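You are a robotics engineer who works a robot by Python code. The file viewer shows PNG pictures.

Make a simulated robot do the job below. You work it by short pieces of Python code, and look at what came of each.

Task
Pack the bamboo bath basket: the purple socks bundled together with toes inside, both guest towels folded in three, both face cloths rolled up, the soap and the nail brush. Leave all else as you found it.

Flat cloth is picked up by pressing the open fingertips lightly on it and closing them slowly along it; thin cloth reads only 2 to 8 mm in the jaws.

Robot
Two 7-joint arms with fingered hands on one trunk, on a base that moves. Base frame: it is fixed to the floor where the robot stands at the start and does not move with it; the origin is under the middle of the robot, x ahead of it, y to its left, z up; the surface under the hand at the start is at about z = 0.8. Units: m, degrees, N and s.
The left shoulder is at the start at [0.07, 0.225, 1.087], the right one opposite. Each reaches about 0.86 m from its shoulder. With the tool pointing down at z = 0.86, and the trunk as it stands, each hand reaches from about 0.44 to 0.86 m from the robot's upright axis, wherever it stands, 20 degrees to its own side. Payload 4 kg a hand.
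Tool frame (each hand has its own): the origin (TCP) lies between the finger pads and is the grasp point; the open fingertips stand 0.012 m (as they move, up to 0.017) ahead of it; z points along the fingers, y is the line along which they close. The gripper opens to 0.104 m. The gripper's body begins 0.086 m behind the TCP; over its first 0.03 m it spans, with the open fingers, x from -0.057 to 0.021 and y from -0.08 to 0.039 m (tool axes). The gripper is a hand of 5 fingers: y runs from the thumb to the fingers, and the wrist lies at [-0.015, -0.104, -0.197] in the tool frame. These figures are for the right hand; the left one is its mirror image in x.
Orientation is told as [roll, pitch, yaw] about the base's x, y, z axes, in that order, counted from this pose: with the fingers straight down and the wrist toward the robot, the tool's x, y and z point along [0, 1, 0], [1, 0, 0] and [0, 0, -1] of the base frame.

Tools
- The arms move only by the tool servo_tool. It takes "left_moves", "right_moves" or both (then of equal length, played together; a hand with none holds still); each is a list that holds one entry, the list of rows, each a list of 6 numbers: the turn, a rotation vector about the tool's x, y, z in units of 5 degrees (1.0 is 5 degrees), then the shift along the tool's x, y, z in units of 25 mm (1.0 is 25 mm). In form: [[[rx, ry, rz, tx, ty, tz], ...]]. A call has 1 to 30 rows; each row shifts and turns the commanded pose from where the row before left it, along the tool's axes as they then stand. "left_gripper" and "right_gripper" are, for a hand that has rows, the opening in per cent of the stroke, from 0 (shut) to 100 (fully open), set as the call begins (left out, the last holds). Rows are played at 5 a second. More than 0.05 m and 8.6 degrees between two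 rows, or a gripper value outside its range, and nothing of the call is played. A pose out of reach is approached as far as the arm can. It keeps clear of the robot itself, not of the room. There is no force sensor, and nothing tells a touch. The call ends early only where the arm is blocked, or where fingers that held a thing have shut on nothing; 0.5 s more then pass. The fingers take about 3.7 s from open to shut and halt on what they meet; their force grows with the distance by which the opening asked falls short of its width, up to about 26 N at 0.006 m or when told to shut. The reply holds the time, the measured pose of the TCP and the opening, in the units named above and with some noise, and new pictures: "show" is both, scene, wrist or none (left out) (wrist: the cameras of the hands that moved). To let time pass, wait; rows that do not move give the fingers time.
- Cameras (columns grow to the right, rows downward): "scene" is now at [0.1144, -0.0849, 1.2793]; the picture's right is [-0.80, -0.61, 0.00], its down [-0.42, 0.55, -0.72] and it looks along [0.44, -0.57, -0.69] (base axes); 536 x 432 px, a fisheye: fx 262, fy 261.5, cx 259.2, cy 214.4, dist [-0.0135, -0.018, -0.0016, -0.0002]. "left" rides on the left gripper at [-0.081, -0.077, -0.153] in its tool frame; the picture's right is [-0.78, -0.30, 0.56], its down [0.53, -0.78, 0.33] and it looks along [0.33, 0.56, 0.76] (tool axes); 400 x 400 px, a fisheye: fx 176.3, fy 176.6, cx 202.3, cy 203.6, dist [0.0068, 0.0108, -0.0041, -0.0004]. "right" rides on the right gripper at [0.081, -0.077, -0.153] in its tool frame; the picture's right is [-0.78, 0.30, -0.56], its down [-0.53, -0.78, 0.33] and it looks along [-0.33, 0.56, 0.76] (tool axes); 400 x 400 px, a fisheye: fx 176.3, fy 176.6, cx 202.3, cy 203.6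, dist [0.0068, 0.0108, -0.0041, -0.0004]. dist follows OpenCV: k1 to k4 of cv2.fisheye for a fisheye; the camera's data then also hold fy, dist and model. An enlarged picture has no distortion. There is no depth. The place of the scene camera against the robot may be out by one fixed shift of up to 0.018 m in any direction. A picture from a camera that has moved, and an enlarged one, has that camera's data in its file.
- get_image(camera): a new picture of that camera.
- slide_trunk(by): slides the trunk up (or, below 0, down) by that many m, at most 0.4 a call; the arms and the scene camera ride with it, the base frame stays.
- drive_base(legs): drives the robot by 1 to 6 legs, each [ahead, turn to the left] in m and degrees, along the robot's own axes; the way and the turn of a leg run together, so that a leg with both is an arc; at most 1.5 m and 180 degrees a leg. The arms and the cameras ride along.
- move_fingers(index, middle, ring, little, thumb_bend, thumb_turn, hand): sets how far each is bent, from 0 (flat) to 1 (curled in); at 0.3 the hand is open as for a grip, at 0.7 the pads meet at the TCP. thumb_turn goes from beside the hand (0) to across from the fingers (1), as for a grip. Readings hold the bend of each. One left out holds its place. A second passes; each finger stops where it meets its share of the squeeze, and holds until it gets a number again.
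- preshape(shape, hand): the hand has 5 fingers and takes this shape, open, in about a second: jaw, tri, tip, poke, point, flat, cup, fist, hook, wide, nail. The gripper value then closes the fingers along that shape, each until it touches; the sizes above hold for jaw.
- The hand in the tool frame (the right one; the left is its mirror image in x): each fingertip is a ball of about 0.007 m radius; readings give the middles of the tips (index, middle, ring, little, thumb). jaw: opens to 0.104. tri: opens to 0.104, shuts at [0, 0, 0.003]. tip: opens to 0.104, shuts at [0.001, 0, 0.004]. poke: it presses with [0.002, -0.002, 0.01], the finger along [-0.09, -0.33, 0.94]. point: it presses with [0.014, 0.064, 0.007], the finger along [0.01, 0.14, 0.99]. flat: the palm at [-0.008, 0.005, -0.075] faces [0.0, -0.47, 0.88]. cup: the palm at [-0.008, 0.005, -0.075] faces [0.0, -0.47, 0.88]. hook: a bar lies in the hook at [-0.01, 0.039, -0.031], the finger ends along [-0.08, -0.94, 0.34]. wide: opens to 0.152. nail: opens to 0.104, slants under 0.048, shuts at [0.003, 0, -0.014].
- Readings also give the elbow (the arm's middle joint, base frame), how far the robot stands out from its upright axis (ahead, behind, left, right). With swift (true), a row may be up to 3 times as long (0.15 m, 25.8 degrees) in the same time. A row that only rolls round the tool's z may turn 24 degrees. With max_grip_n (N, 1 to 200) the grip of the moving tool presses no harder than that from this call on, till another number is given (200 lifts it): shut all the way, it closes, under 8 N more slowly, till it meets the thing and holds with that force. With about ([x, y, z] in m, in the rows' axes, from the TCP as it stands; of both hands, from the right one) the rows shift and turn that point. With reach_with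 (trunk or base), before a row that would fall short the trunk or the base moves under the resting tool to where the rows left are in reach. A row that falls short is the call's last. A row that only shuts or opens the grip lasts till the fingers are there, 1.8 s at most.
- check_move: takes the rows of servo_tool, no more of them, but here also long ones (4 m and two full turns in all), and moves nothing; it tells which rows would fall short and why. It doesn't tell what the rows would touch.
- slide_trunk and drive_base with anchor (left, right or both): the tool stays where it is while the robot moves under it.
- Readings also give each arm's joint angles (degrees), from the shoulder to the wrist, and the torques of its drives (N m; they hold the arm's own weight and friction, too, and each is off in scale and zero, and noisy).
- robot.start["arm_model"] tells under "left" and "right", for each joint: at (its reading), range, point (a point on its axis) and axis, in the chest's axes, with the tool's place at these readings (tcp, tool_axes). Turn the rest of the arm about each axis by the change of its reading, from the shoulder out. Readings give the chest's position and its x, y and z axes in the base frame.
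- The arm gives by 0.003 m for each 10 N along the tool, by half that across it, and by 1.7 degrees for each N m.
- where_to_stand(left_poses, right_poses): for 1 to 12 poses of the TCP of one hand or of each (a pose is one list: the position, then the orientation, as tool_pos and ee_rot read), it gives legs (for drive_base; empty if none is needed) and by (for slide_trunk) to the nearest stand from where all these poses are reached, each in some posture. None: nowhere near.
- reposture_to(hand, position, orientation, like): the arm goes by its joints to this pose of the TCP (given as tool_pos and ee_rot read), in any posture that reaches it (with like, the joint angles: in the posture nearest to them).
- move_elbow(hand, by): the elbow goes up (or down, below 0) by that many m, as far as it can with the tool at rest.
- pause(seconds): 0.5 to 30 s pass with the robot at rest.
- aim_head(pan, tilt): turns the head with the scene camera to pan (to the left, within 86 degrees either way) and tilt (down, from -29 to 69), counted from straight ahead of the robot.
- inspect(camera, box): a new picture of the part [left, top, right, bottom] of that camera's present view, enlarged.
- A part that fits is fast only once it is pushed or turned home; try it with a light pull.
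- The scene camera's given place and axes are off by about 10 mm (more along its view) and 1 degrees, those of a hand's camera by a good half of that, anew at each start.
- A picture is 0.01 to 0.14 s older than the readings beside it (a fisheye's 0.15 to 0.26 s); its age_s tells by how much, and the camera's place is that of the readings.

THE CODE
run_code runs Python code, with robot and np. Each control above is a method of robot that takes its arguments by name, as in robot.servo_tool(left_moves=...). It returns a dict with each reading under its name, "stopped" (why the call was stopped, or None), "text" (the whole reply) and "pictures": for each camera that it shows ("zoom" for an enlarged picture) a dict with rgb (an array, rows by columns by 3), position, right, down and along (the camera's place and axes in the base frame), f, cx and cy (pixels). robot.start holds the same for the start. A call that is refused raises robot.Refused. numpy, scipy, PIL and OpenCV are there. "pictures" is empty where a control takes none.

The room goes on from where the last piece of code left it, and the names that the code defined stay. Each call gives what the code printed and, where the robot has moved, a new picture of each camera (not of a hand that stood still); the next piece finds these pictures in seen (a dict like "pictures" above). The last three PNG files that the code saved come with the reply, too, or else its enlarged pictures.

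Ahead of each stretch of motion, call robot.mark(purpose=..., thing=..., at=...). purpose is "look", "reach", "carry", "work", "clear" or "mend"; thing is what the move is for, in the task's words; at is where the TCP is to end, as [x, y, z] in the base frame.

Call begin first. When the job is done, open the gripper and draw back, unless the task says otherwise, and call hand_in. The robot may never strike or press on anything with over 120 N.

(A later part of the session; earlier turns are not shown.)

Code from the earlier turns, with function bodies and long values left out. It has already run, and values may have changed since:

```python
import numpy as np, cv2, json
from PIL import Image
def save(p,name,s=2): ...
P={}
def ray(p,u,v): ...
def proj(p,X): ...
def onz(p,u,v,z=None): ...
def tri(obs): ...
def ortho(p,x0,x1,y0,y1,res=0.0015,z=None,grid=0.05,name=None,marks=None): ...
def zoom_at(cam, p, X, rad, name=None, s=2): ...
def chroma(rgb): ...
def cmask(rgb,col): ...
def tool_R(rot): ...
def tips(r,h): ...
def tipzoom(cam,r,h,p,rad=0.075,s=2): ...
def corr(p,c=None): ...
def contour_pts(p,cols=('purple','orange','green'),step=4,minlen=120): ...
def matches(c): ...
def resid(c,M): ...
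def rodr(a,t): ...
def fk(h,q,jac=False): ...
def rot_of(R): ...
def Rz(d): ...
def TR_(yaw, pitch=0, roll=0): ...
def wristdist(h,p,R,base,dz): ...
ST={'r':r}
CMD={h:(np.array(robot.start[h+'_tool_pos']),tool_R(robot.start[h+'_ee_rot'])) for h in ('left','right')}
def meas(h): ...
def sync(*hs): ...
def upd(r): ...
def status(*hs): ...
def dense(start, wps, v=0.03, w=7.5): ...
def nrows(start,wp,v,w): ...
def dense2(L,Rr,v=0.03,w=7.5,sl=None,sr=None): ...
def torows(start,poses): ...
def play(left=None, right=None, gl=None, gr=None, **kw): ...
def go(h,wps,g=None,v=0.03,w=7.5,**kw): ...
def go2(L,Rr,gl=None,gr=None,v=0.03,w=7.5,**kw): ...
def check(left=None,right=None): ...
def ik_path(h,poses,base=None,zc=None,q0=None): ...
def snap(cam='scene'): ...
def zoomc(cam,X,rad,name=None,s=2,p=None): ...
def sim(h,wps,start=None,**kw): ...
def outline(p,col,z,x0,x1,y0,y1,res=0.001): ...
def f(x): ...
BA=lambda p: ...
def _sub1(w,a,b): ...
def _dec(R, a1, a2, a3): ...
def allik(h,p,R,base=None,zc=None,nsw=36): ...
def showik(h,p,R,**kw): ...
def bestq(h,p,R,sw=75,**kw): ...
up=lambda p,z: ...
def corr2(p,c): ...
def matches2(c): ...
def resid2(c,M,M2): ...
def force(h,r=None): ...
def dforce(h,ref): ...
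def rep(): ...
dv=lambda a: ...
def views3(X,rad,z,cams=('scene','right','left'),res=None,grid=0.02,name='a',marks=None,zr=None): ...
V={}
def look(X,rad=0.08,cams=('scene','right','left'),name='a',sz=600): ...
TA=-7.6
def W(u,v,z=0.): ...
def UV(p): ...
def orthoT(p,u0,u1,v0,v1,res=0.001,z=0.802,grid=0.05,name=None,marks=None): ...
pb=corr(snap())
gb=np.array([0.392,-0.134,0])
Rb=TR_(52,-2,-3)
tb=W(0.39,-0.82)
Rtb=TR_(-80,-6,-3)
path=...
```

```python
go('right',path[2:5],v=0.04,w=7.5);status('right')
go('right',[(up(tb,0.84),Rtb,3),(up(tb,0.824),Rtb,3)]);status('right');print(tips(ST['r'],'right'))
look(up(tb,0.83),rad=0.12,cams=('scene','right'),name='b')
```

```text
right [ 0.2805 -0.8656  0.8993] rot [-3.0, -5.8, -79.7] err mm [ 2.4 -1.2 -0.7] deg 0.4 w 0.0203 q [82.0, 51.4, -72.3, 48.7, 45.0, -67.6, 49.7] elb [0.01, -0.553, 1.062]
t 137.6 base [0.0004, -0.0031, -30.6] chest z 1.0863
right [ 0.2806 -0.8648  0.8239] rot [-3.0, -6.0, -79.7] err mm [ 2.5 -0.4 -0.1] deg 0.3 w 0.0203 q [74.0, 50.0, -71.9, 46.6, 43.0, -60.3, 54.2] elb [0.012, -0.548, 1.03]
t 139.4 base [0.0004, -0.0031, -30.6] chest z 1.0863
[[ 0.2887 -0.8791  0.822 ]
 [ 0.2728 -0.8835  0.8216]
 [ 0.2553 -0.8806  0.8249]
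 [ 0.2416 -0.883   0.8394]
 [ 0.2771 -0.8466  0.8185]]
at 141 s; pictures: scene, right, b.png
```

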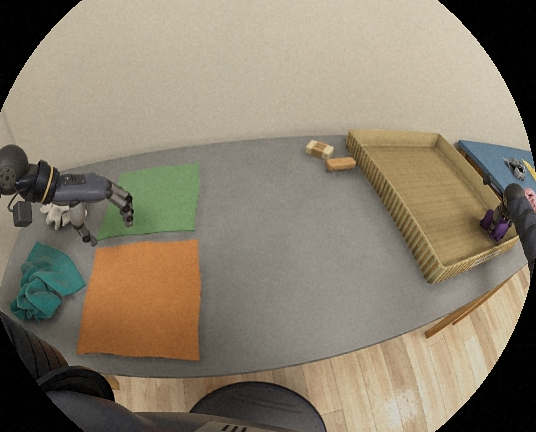

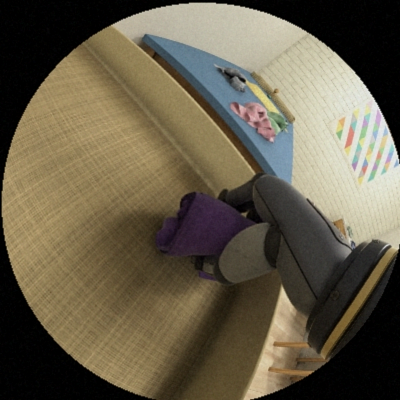

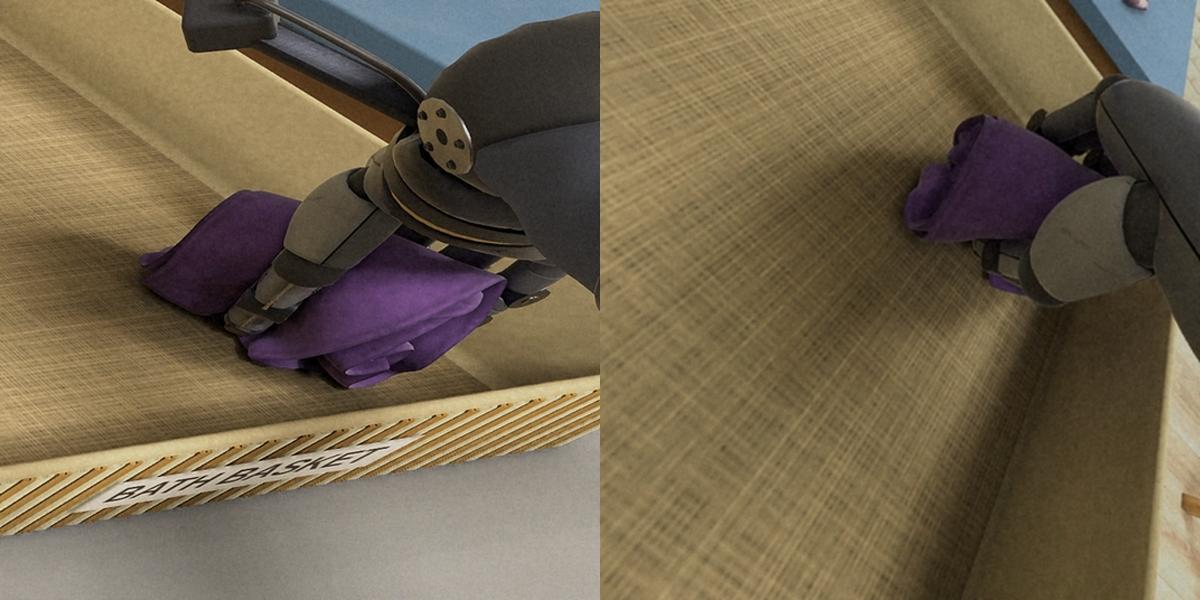

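```python
status('right')
robot.mark(purpose='clear',thing='bundle of purple socks',at=[*tb[:2],0.93])
d=dv(-80)
go('right',[(up(tb-d*0.004,0.823),Rtb,10),(up(tb-d*0.005,0.85),Rtb,3),(up(tb-d*0.02,0.92),Rtb,3)],g=0.08);status('right')
look(up(tb,0.83),rad=0.1,cams=('scene','right'),name='b',sz=800)
zb2=zoomc('right',[0.3,-1.6,0.8],0.45,'c')
```

```text
right [ 0.2806 -0.8648  0.8239] rot [-3.0, -6.0, -79.7] err mm [ 2.5 -0.4 -0.1] deg 0.3 w 0.0203 q [74.0, 50.0, -71.9, 46.6, 43.0, -60.3, 54.2] elb [0.012, -0.548, 1.03]
t 139.4 base [0.0004, -0.0031, -30.6] chest z 1.0863
right [ 0.2768 -0.8449  0.9197] rot [-3.0, -6.0, -79.7] err mm [ 2.1 -0.2 -0.3] deg 0.3 w 0.0815 q [82.6, 54.7, -71.7, 57.5, 44.3, -72.7, 52.8] elb [-0.009, -0.556, 1.066]
t 146.2 base [0.0004, -0.0031, -30.6] chest z 1.0866
at 146 s; pictures: scene, right, b.png, c.png
```

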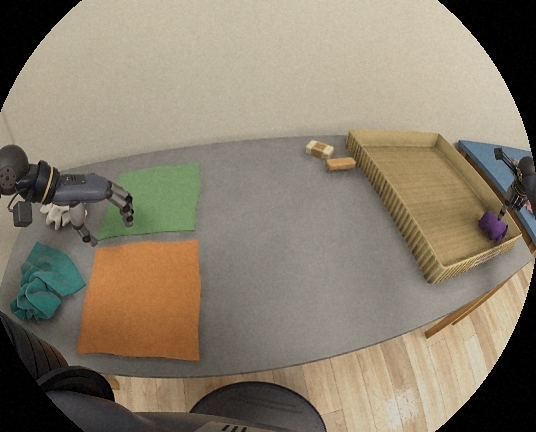

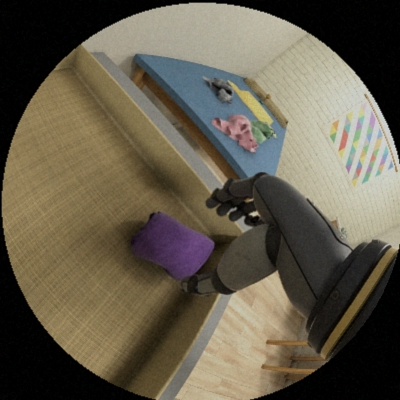

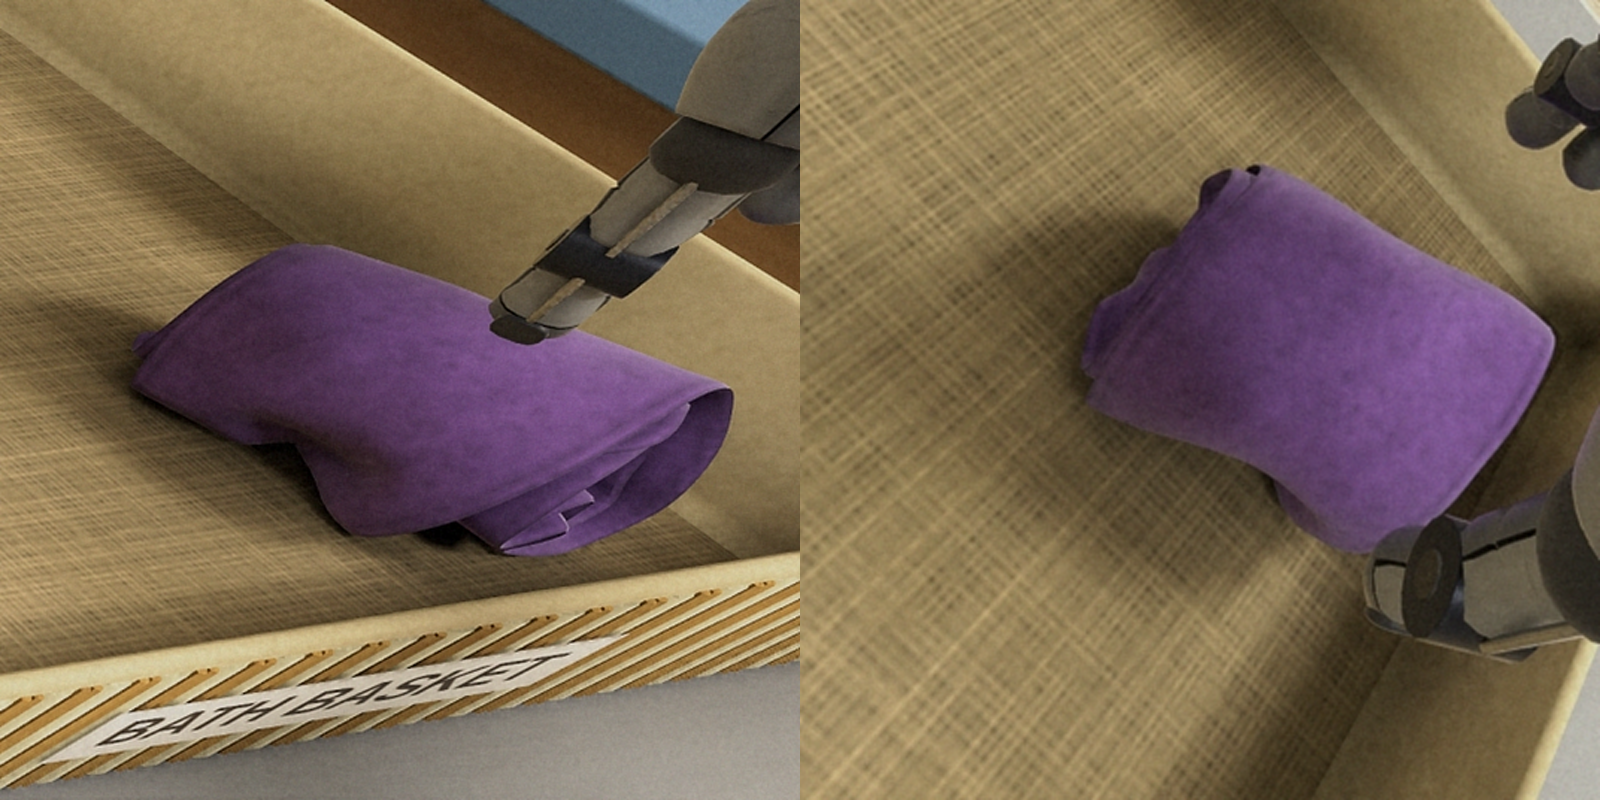

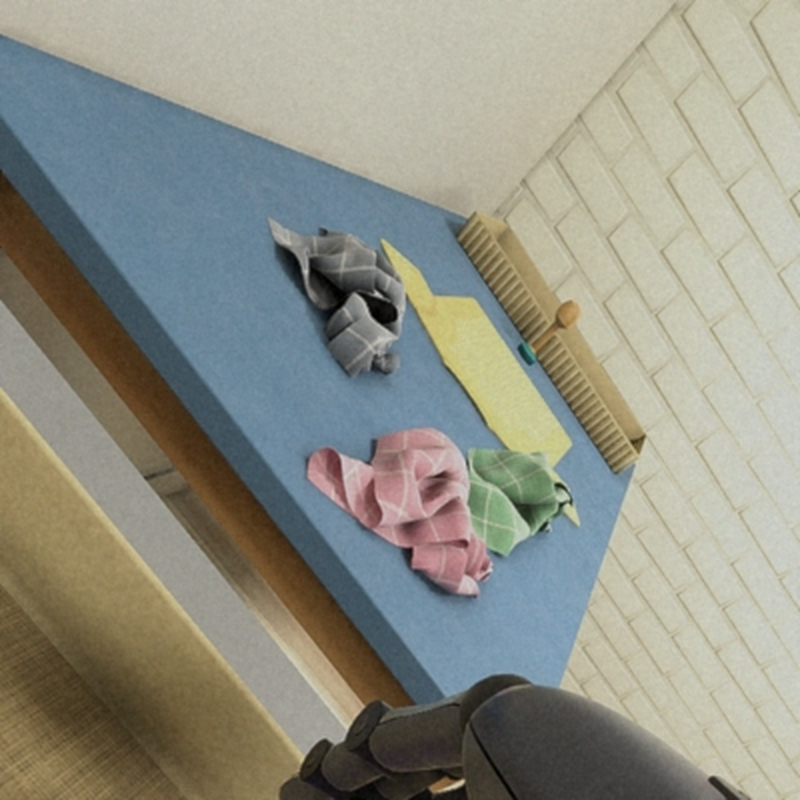

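```python
zh=corr(P['z_heaps'])
ortho(zh,0.33,0.98,0.18,0.62,res=0.0006,z=0.805,name='a')
C1=onz(zh,548/2,506/2,0.806);C2=onz(zh,783/2,833/2,0.804);print(C1,C2,np.linalg.norm(C1-C2),np.degrees(np.arctan2(*(C1-C2)[[1,0]])))
zl_=zoomc('left',[0.5,0.42,0.81],0.2,'b')
def reachmg(h,p,R,base,zc=1.0865):
    o=[x for x in allik(h,p,R,base=base,zc=zc,nsw=24) if x[1][5]<0 and x[1][0]>-20 and 30<=x[0]<=120]
    if not o: return None
    x=max(o,key=lambda x:x[2]);return (int(x[0]),np.round(x[1]).astype(int).tolist(),int(x[2]))
for hd in (0,15,30):
    print(hd)
    for yaw in (-38,-10,20,51):
        print('  R',yaw,reachmg('right',[0.475,0.29,0.812],TR_(yaw),[0,0,hd]),'  L',reachmg('left',[0.61,0.47,0.812],TR_(yaw),[0,0,hd]))
```

```text
[0.6416 0.4849 0.806 ] [0.4619 0.2616 0.804 ] 0.28663649064170005 51.17481849598521
0
  R -38 None   L (75, [60, 61, -54, 61, 100, -64, -48], 50)
  R -10 None   L (90, [71, 69, -78, 77, 86, -47, -3], 68)
  R 20 None   L (90, [72, 68, -79, 86, 57, -56, 47], 59)
  R 51 (75, [74, -17, -86, 67, 51, -61, 38], 5)   L (90, [76, 61, -84, 85, 47, -76, 82], 39)
15
  R -38 None   L (75, [76, 33, -70, 39, 104, -65, -56], 49)
  R -10 (75, [75, -16, -86, 67, 37, -102, 103], 7)   L (75, [71, 41, -68, 61, 79, -54, -10], 60)
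  R 20 (75, [74, -5, -85, 81, 37, -87, 80], 17)   L (90, [81, 42, -88, 70, 61, -54, 43], 58)
  R 51 (90, [83, 2, -95, 84, 54, -60, 56], 25)   L (90, [82, 35, -90, 68, 49, -72, 77], 42)
30
  R -38 (120, [99, -8, -118, 69, 87, -95, 143], 14)   L None
  R -10 (120, [102, -1, -119, 85, 74, -84, 128], 21)   L (90, [83, 10, -91, 29, 105, -49, -28], 33)
  R 20 (105, [94, 12, -108, 96, 54, -78, 103], 34)   L (90, [83, 14, -91, 46, 69, -50, 30], 36)
  R 51 (90, [83, 23, -95, 100, 49, -65, 66], 45)   L (90, [83, 6, -92, 41, 54, -65, 66], 29)
at 146 s; pictures: a.png, b.png
```

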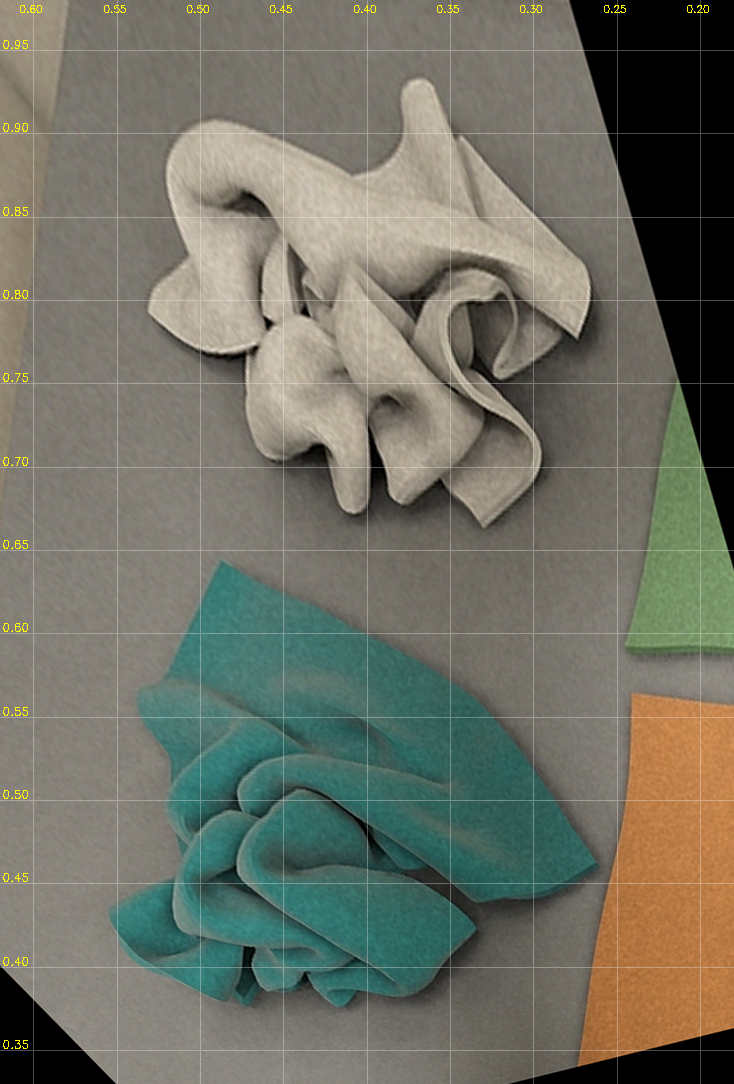

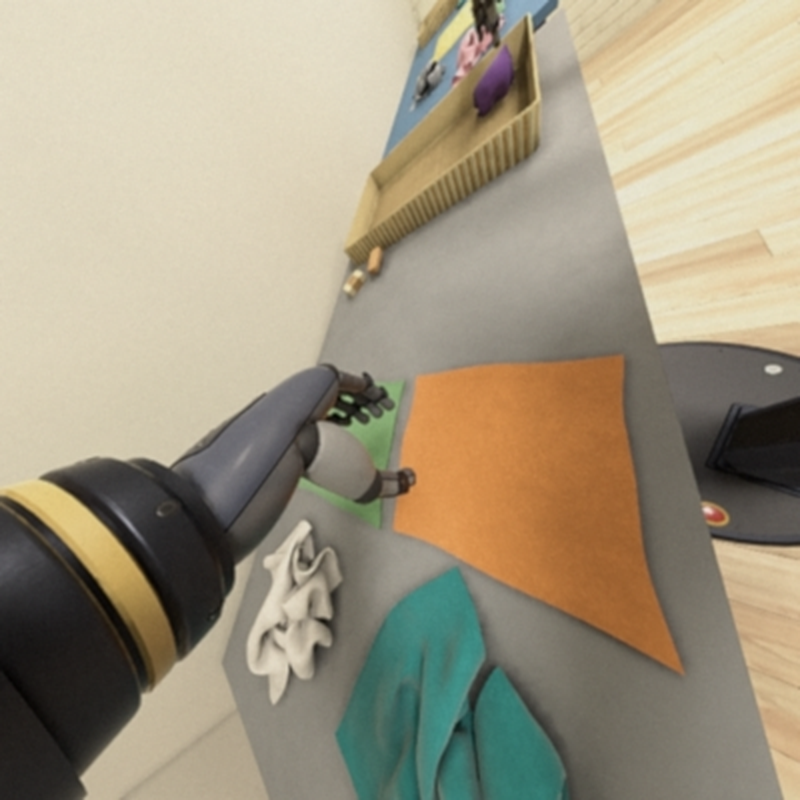

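```python
E1=np.array([0.630,0.463,0]);E2=np.array([0.453,0.292,0]);yL,yR=-27,22
gL=E1-dv(yL)*0.0155;gR=E2+dv(yR)*0.0155
RL=TR_(yL,0.5,0);RR=TR_(yR,-2,-3)
hd0=ST['r']['robot x, y, heading'][2];dh=20-hd0
robot.mark(purpose='reach',thing='teal guest towel',at=[*gR[:2],0.812])
pr=Rz(-dh)@up(gR+[-0.02,-0.04,0],0.95);pl=Rz(-dh)@up(gL+[-0.08,-0.02,0],0.95)
go2([(CMD['left'][0]*0.6+pl*0.4+[0,0,0.01],TR_(-70)),(pl,Rz(-dh)@RL)],[(np.array([0.42,-0.58,0.97]),TR_(-55)),(pr,Rz(-dh)@RR)],gl=0.04,gr=0.04,v=0.04);status()
r=upd(robot.drive_base(legs=[[0,dh]]));sync();status()
```

```text
left [ 0.6884 -0.1285  0.9486] rot [0.0, 0.3, -77.4] err mm [ 0.3  0.2 -1.4] deg 0.3 w 0.039 q [88.5, 44.8, -76.1, 72.3, 97.8, -67.4, -21.4] elb [0.499, 0.22, 1.085]
right [ 0.4836 -0.1816  0.9494] rot [-2.8, -1.8, -28.7] err mm [ 0.4  0.5 -0.6] deg 0.3 w 0.039 q [93.2, 4.0, -83.1, 97.6, 54.9, -98.7, 85.8] elb [0.228, -0.4, 1.107]
t 150.9 base [0.0004, -0.0031, -30.6] chest z 1.0862
left [0.5427 0.4422 0.9487] rot [0.0, 0.4, -27.7] err mm [0. 0. 0.] deg 0.0 w 0.039 q [88.4, 44.8, -76.0, 72.2, 97.8, -67.5, -21.4] elb [0.154, 0.524, 1.084]
right [0.4514 0.2506 0.95  ] rot [-3.2, -1.8, 21.6] err mm [0. 0. 0.] deg 0.0 w 0.039 q [93.3, 4.0, -83.1, 97.7, 54.9, -98.7, 85.2] elb [0.453, -0.084, 1.107]
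t 153.7 base [0.0009, 0.0019, 19.3] chest z 1.0862
at 154 s; pictures: scene, right, left
```

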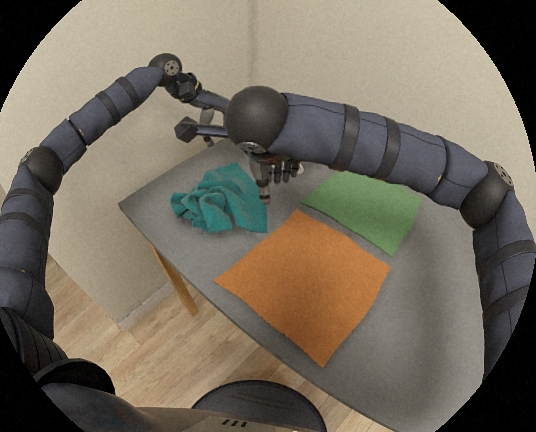

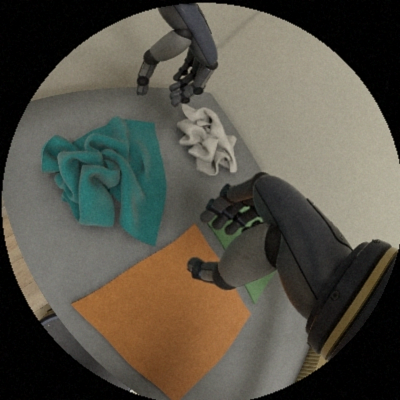

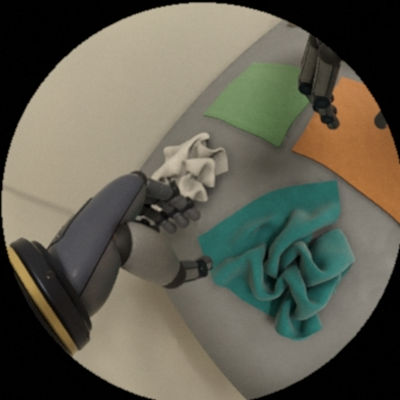

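```python
views3([0.54,0.39],0.18,0.805,cams=('scene','right','left'),grid=0.05,name='a',marks=[E1,E2],res=0.0006)
look([0.77,0.39,0.82],rad=0.15,cams=('right','left'),name='b',sz=900);WV={k:V[k] for k in ('right','left')}
```

```text
at 154 s; pictures: a.png, b.png
```

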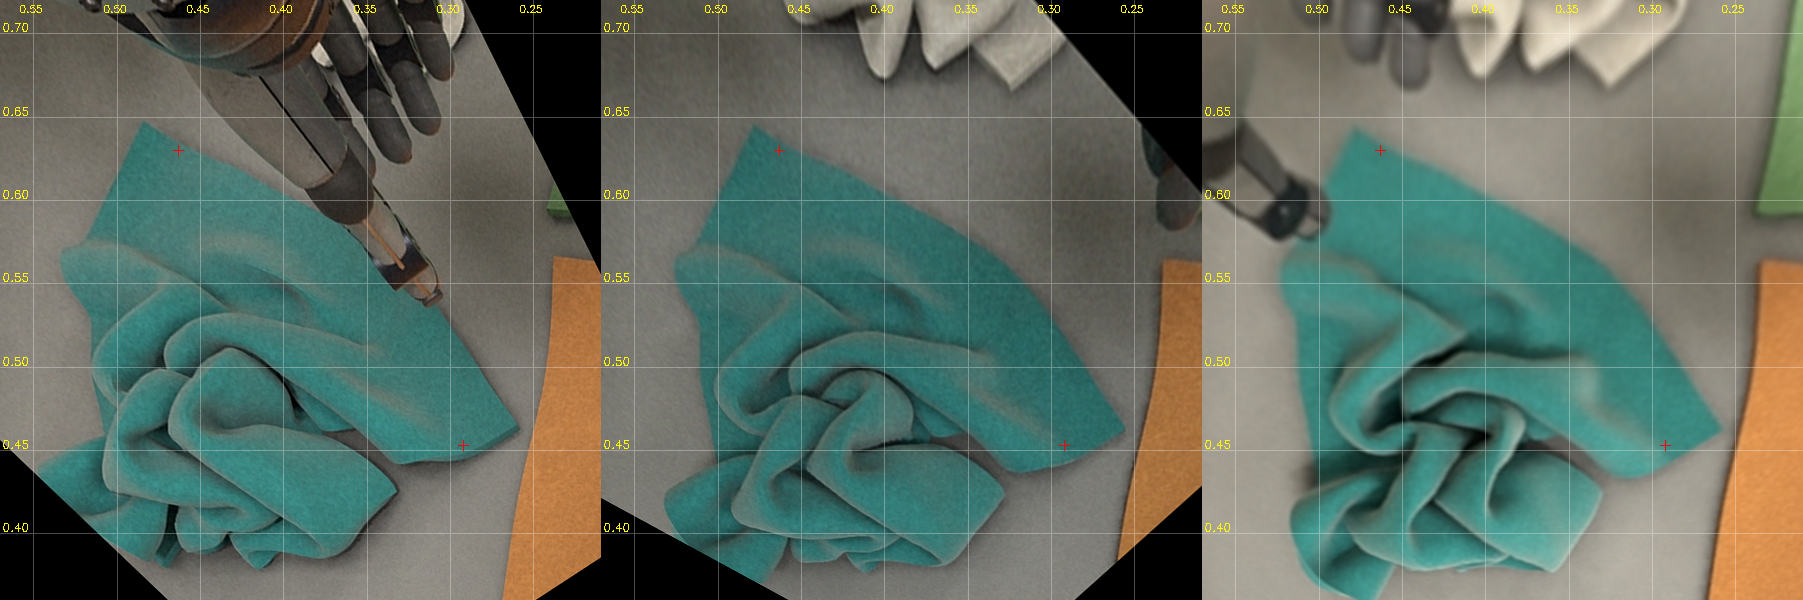

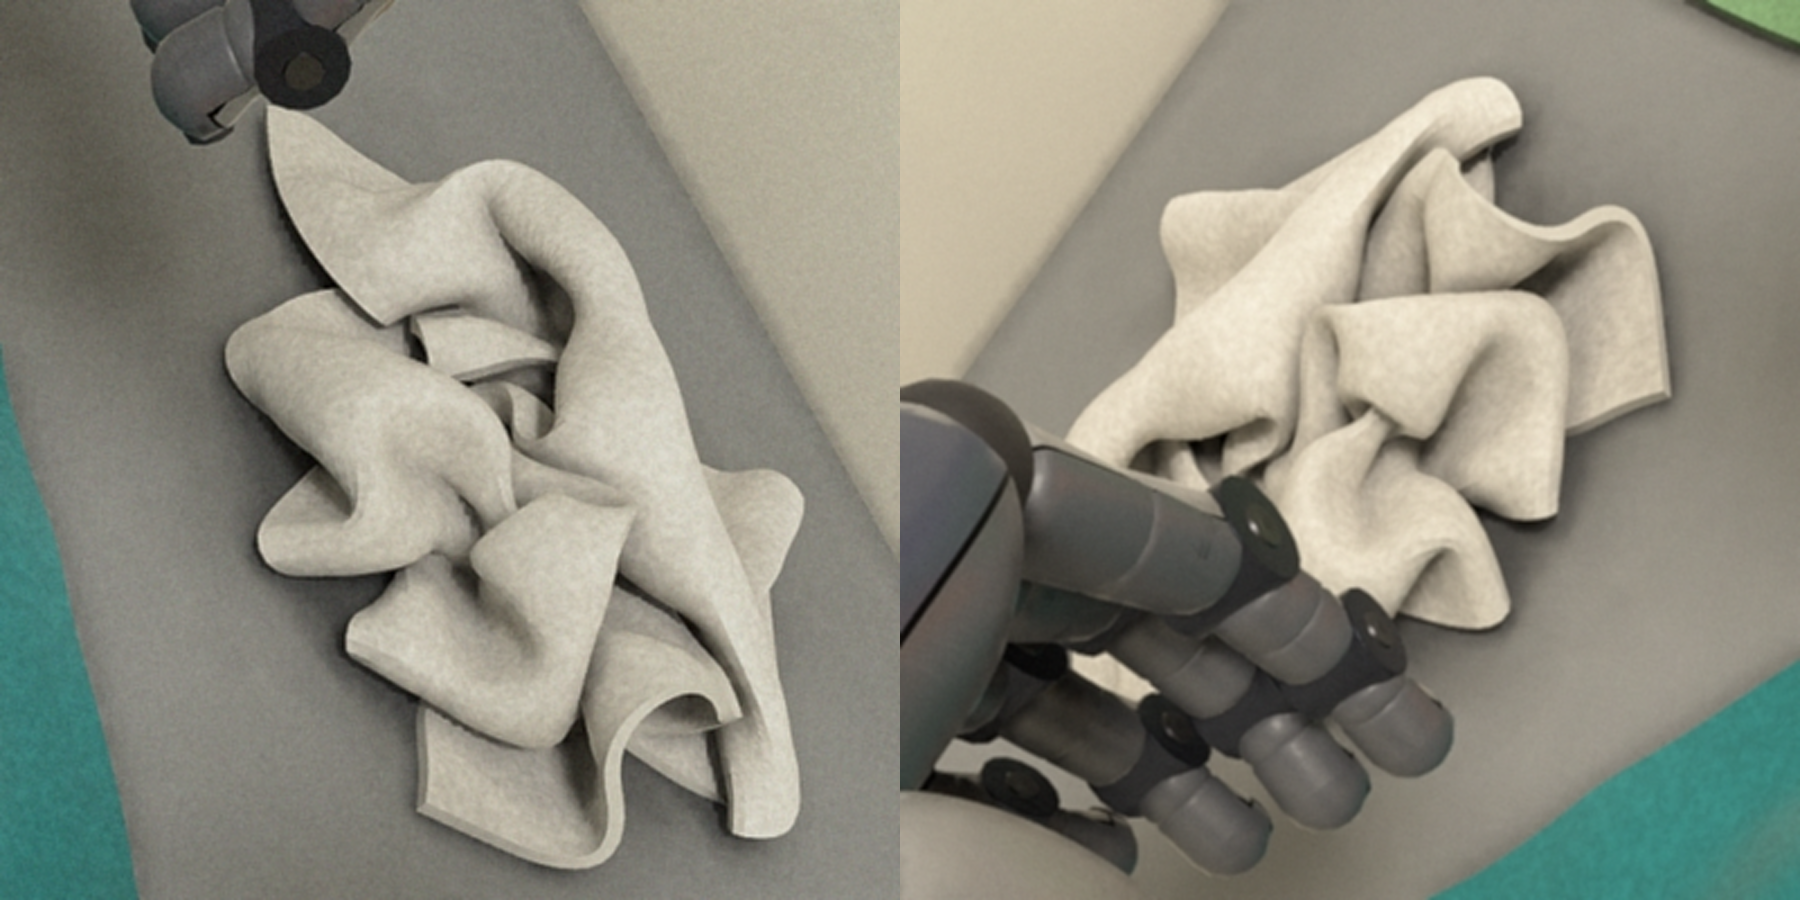

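```python
E1=np.array([0.631,0.458,0]);E2=np.array([0.449,0.281,0]);yL,yR=-27,28
gL=E1-dv(yL)*0.0155;gR=E2+dv(yR)*0.0155;RL=TR_(yL,0.5,0);RR=TR_(yR,-2.5,-3)
robot.mark(purpose='reach',thing='corners of the teal guest towel',at=[*gR[:2],0.812])
go2([(up(gL,0.87),RL,4),(up(gL,0.824),RL,3)],[(up(gR,0.87),RR,4),(up(gR,0.824),RR,3)]);ref={h:force(h)[1] for h in ('left','right')}
go2([(up(gL,0.8115),RL,3)],[(up(gR,0.8115),RR,3)]);rep()
def look2(rad=0.06,name='a',sz=700,off=(0,0,0)):
    ims=[]
    for h in ('left','right'):
        V[h]=zoomc(h,meas(h)[0]+off,rad);ims.append(cv2.resize(V[h]['rgb'],(sz,sz),interpolation=cv2.INTER_CUBIC))
    Image.fromarray(np.hstack(ims)).save(name+'.png')
look2()
```

```text
left z 0.8139 err [-0.8 -0.2  2.4] F [-0.1  0.6  4.3] tipz [0.8027 0.8032 0.8038] w 0.039 [0.0, 0.4, -27.3]
right z 0.8138 err [-0.2  0.2  2.3] F [-0.4 -1.5  4.5] tipz [0.8042 0.8048 0.8021] w 0.0394 [-3.1, -2.6, 27.8]
at 157 s; pictures: scene, right, left, a.png
```

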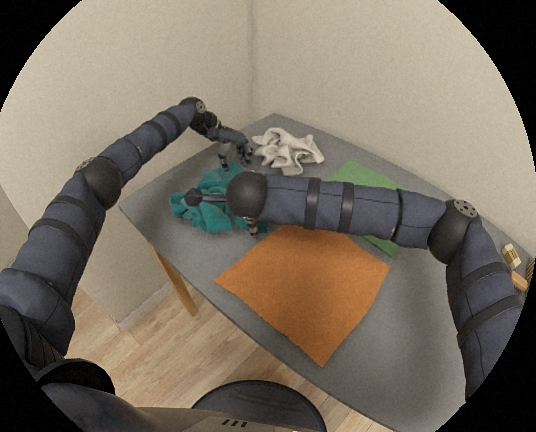

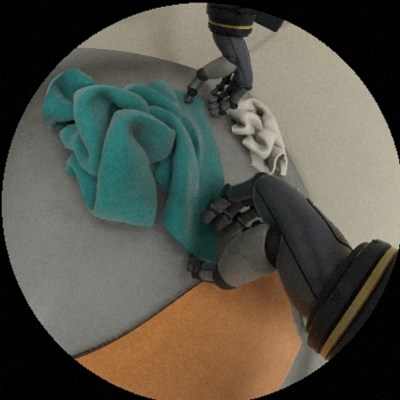

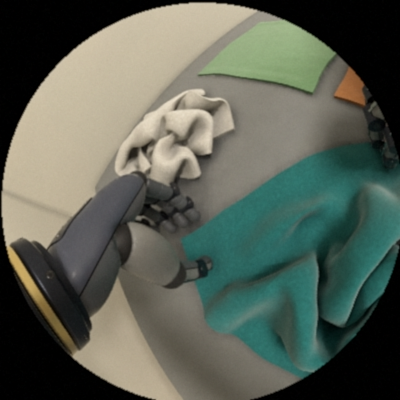

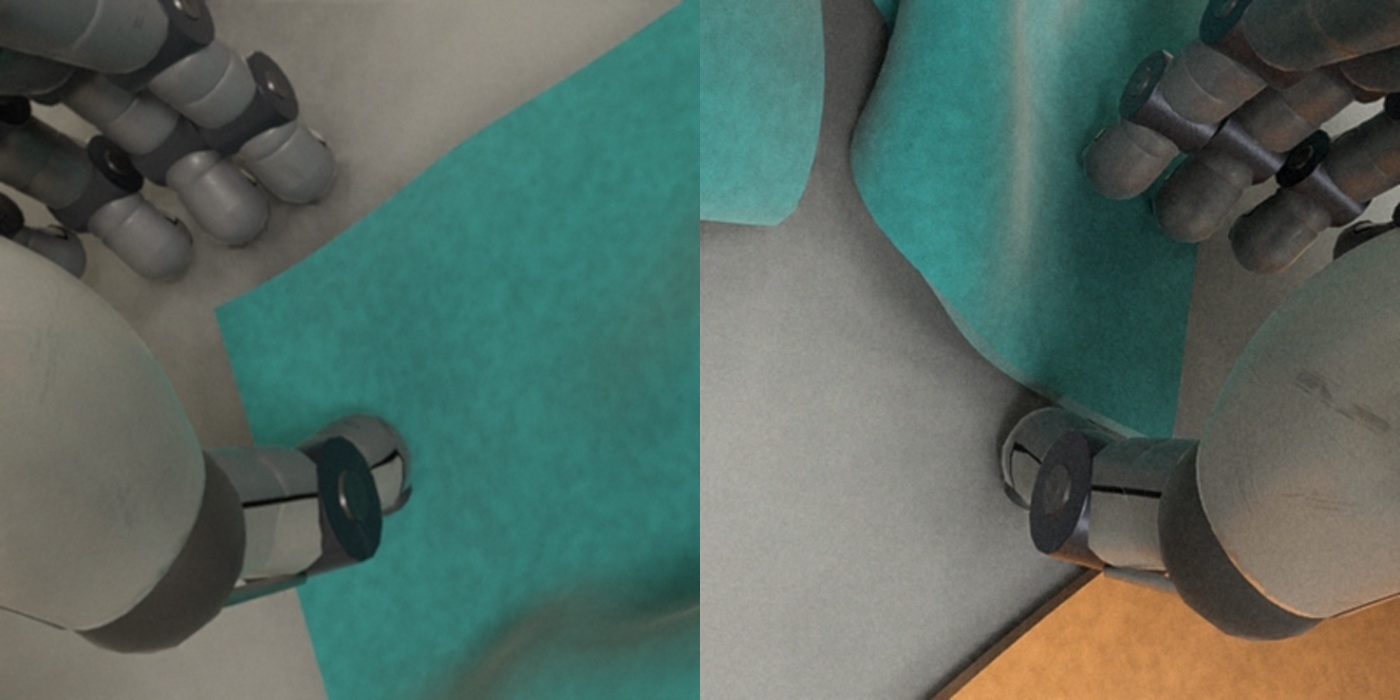

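```python
robot.mark(purpose='work',thing='corners of the teal guest towel (pinch)',at=[*gR[:2],0.812])
go2([(up(gL-dv(yL)*0.006,0.8115),RL,7),(up(gL-dv(yL)*0.006,0.8115),RL,2)],[(up(gR+dv(yR)*0.008,0.8115),RR,7),(up(gR+dv(yR)*0.008,0.8115),RR,2)],gl=0,gr=0);rep()
for h in ('left','right'): print(ST['r'][h+'_fingertips'])
look2()
```

```text
left z 0.8151 err [-0.5 -0.3  3.6] F [-1.2  0.5  6.1] tipz [0.8032 0.803  0.8043] w 0.0 [0.0, 0.3, -27.3]
right z 0.8145 err [-0.7  0.4  3. ] F [ 0.1 -0.9  4.7] tipz [0.8035 0.8037 0.8032] w 0.0 [-3.0, -2.7, 27.8]
[[-0.0065, 0.0047, 0.0049], [0.012, 0.0047, 0.0051], [0.0284, -0.0001, 0.0005], [0.0427, 0.0012, -0.0121], [0.0001, -0.0094, 0.0038]]
[[0.0035, 0.0046, 0.004], [-0.011, 0.0061, 0.0047], [-0.0277, 0.0002, 0.0003], [-0.0434, 0.0015, -0.0128], [-0.0016, -0.0096, 0.0039]]
at 159 s; pictures: scene, right, left, a.png
```

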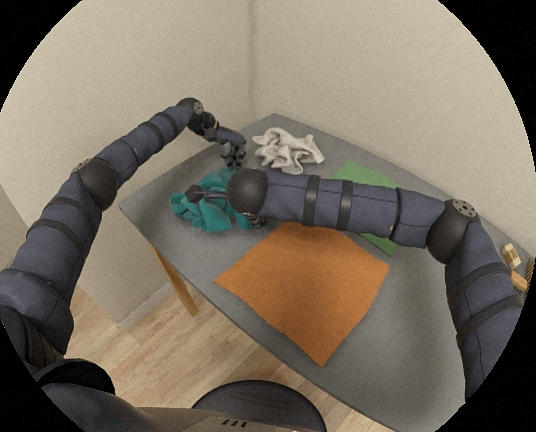

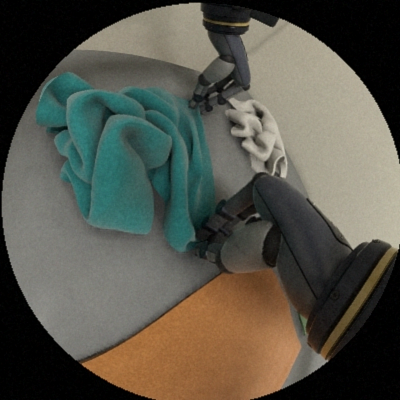

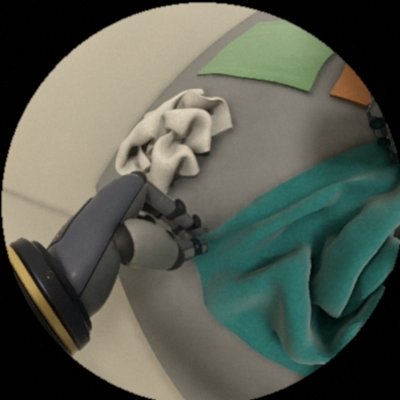

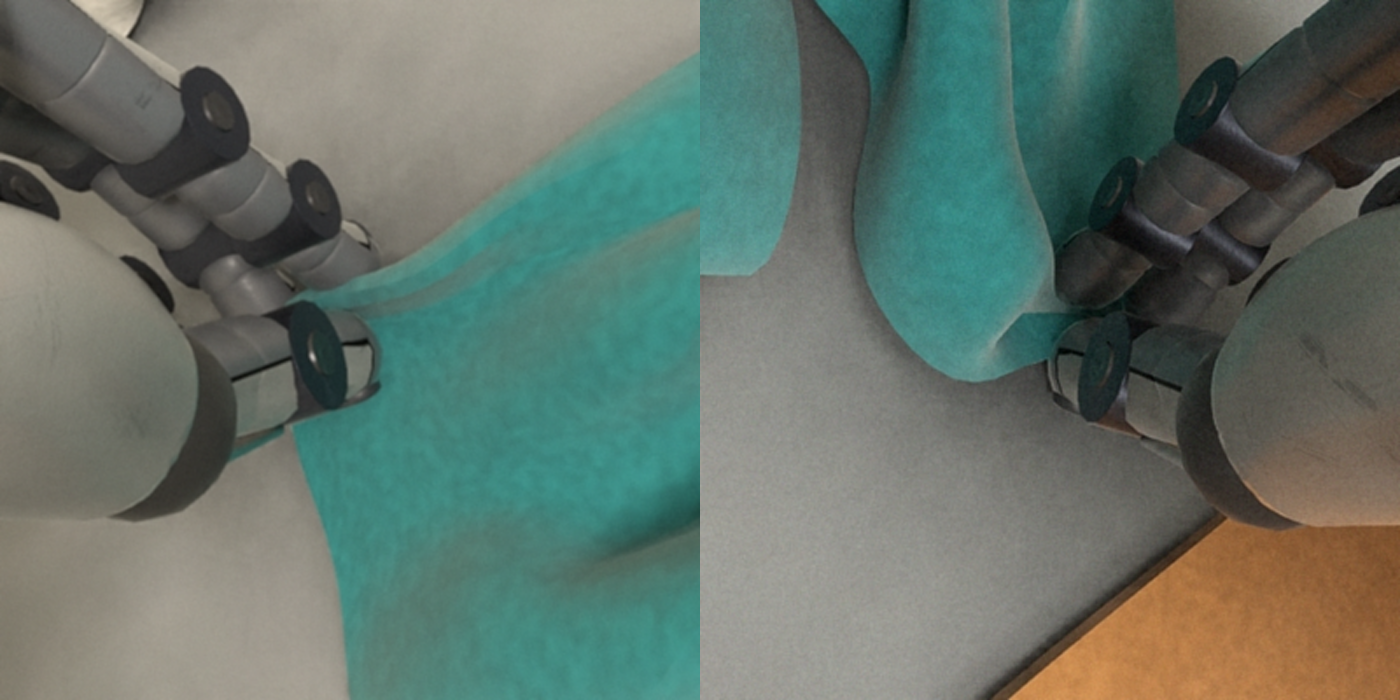

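```python
robot.mark(purpose='work',thing='teal guest towel (lift and open out)',at=[0.44,0.31,1.35])
a0,b0=up(CMD['left'][0],0),up(CMD['right'][0],0);print(np.linalg.norm(a0-b0));e=(a0-b0)/np.linalg.norm(a0-b0);sh=dv(142)*0.015
go2([(up(a0-e*0.003,0.83),RL,2),(up(a0-e*0.004+sh,0.89),RL,4)],[(up(b0+e*0.003,0.83),RR,2),(up(b0+e*0.004+sh,0.89),RR,4)]);status()
look2(0.08)
```

```text
0.2259892386464921
left [0.5967 0.474  0.8898] rot [0.0, 0.4, -27.3] err mm [-0.8  0.1 -0.2] deg 0.3 w 0.0 q [83.9, 33.6, -74.7, 48.6, 99.1, -65.1, -36.3] elb [0.206, 0.486, 1.062]
right [0.4602 0.3037 0.8903] rot [-3.1, -2.5, 27.8] err mm [-0.2 -0.7  0.3] deg 0.2 w 0.0 q [87.8, -1.7, -88.2, 87.5, 48.4, -87.8, 79.8] elb [0.441, -0.053, 1.075]
t 160.9 base [0.0009, 0.0019, 19.3] chest z 1.0868
at 161 s; pictures: scene, right, left, a.png
```

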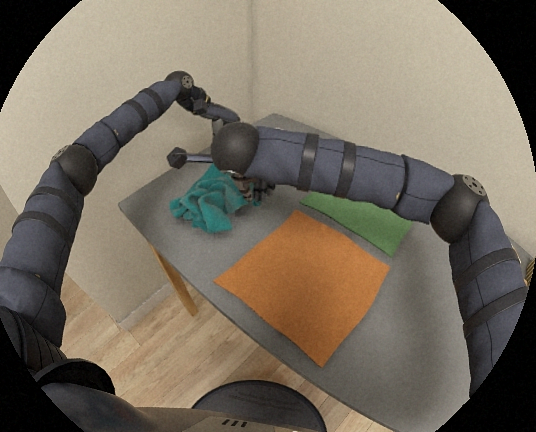

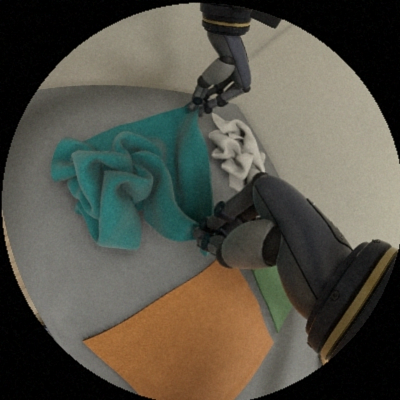

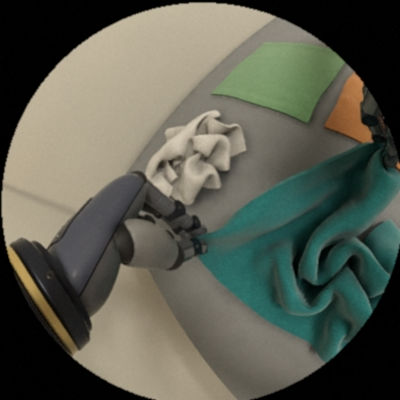

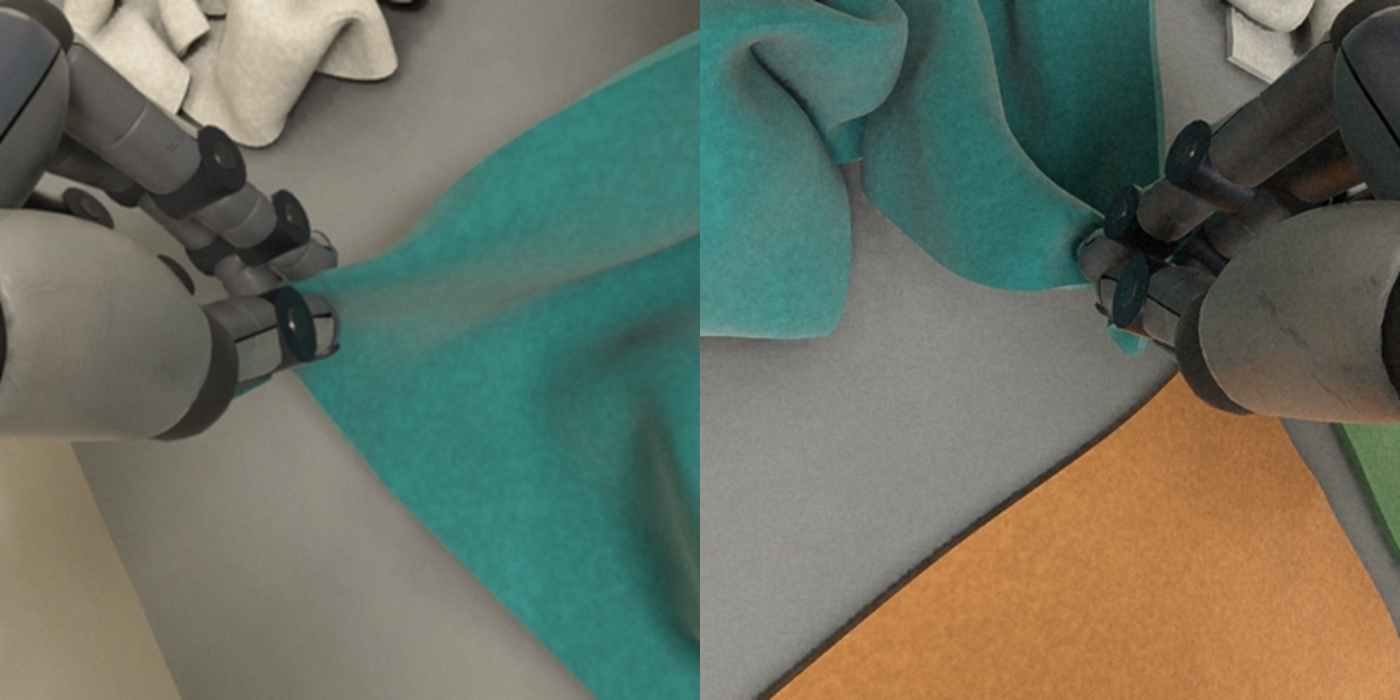

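```python
r=upd(robot.slide_trunk(by=0.34));sync();status()
ps=snap();save(ps,'b')
look([0.5,0.39,1.0],rad=0.25,cams=('right','left'),name='a',sz=800)
```

```text
left [0.597  0.475  1.2292] rot [-0.1, 0.4, -27.3] err mm [0. 0. 0.] deg 0.0 w 0.0 q [84.6, 33.7, -76.0, 48.5, 100.2, -64.7, -36.5] elb [0.206, 0.487, 1.403]
right [0.4606 0.3049 1.2292] rot [-3.1, -2.4, 27.8] err mm [0. 0. 0.] deg 0.0 w 0.0 q [88.2, -1.8, -88.5, 87.3, 48.7, -87.6, 79.9] elb [0.441, -0.052, 1.416]
t 166.2 base [0.0009, 0.0019, 19.3] chest z 1.4254
at 167 s; pictures: scene, right, left, b.png, a.png
```

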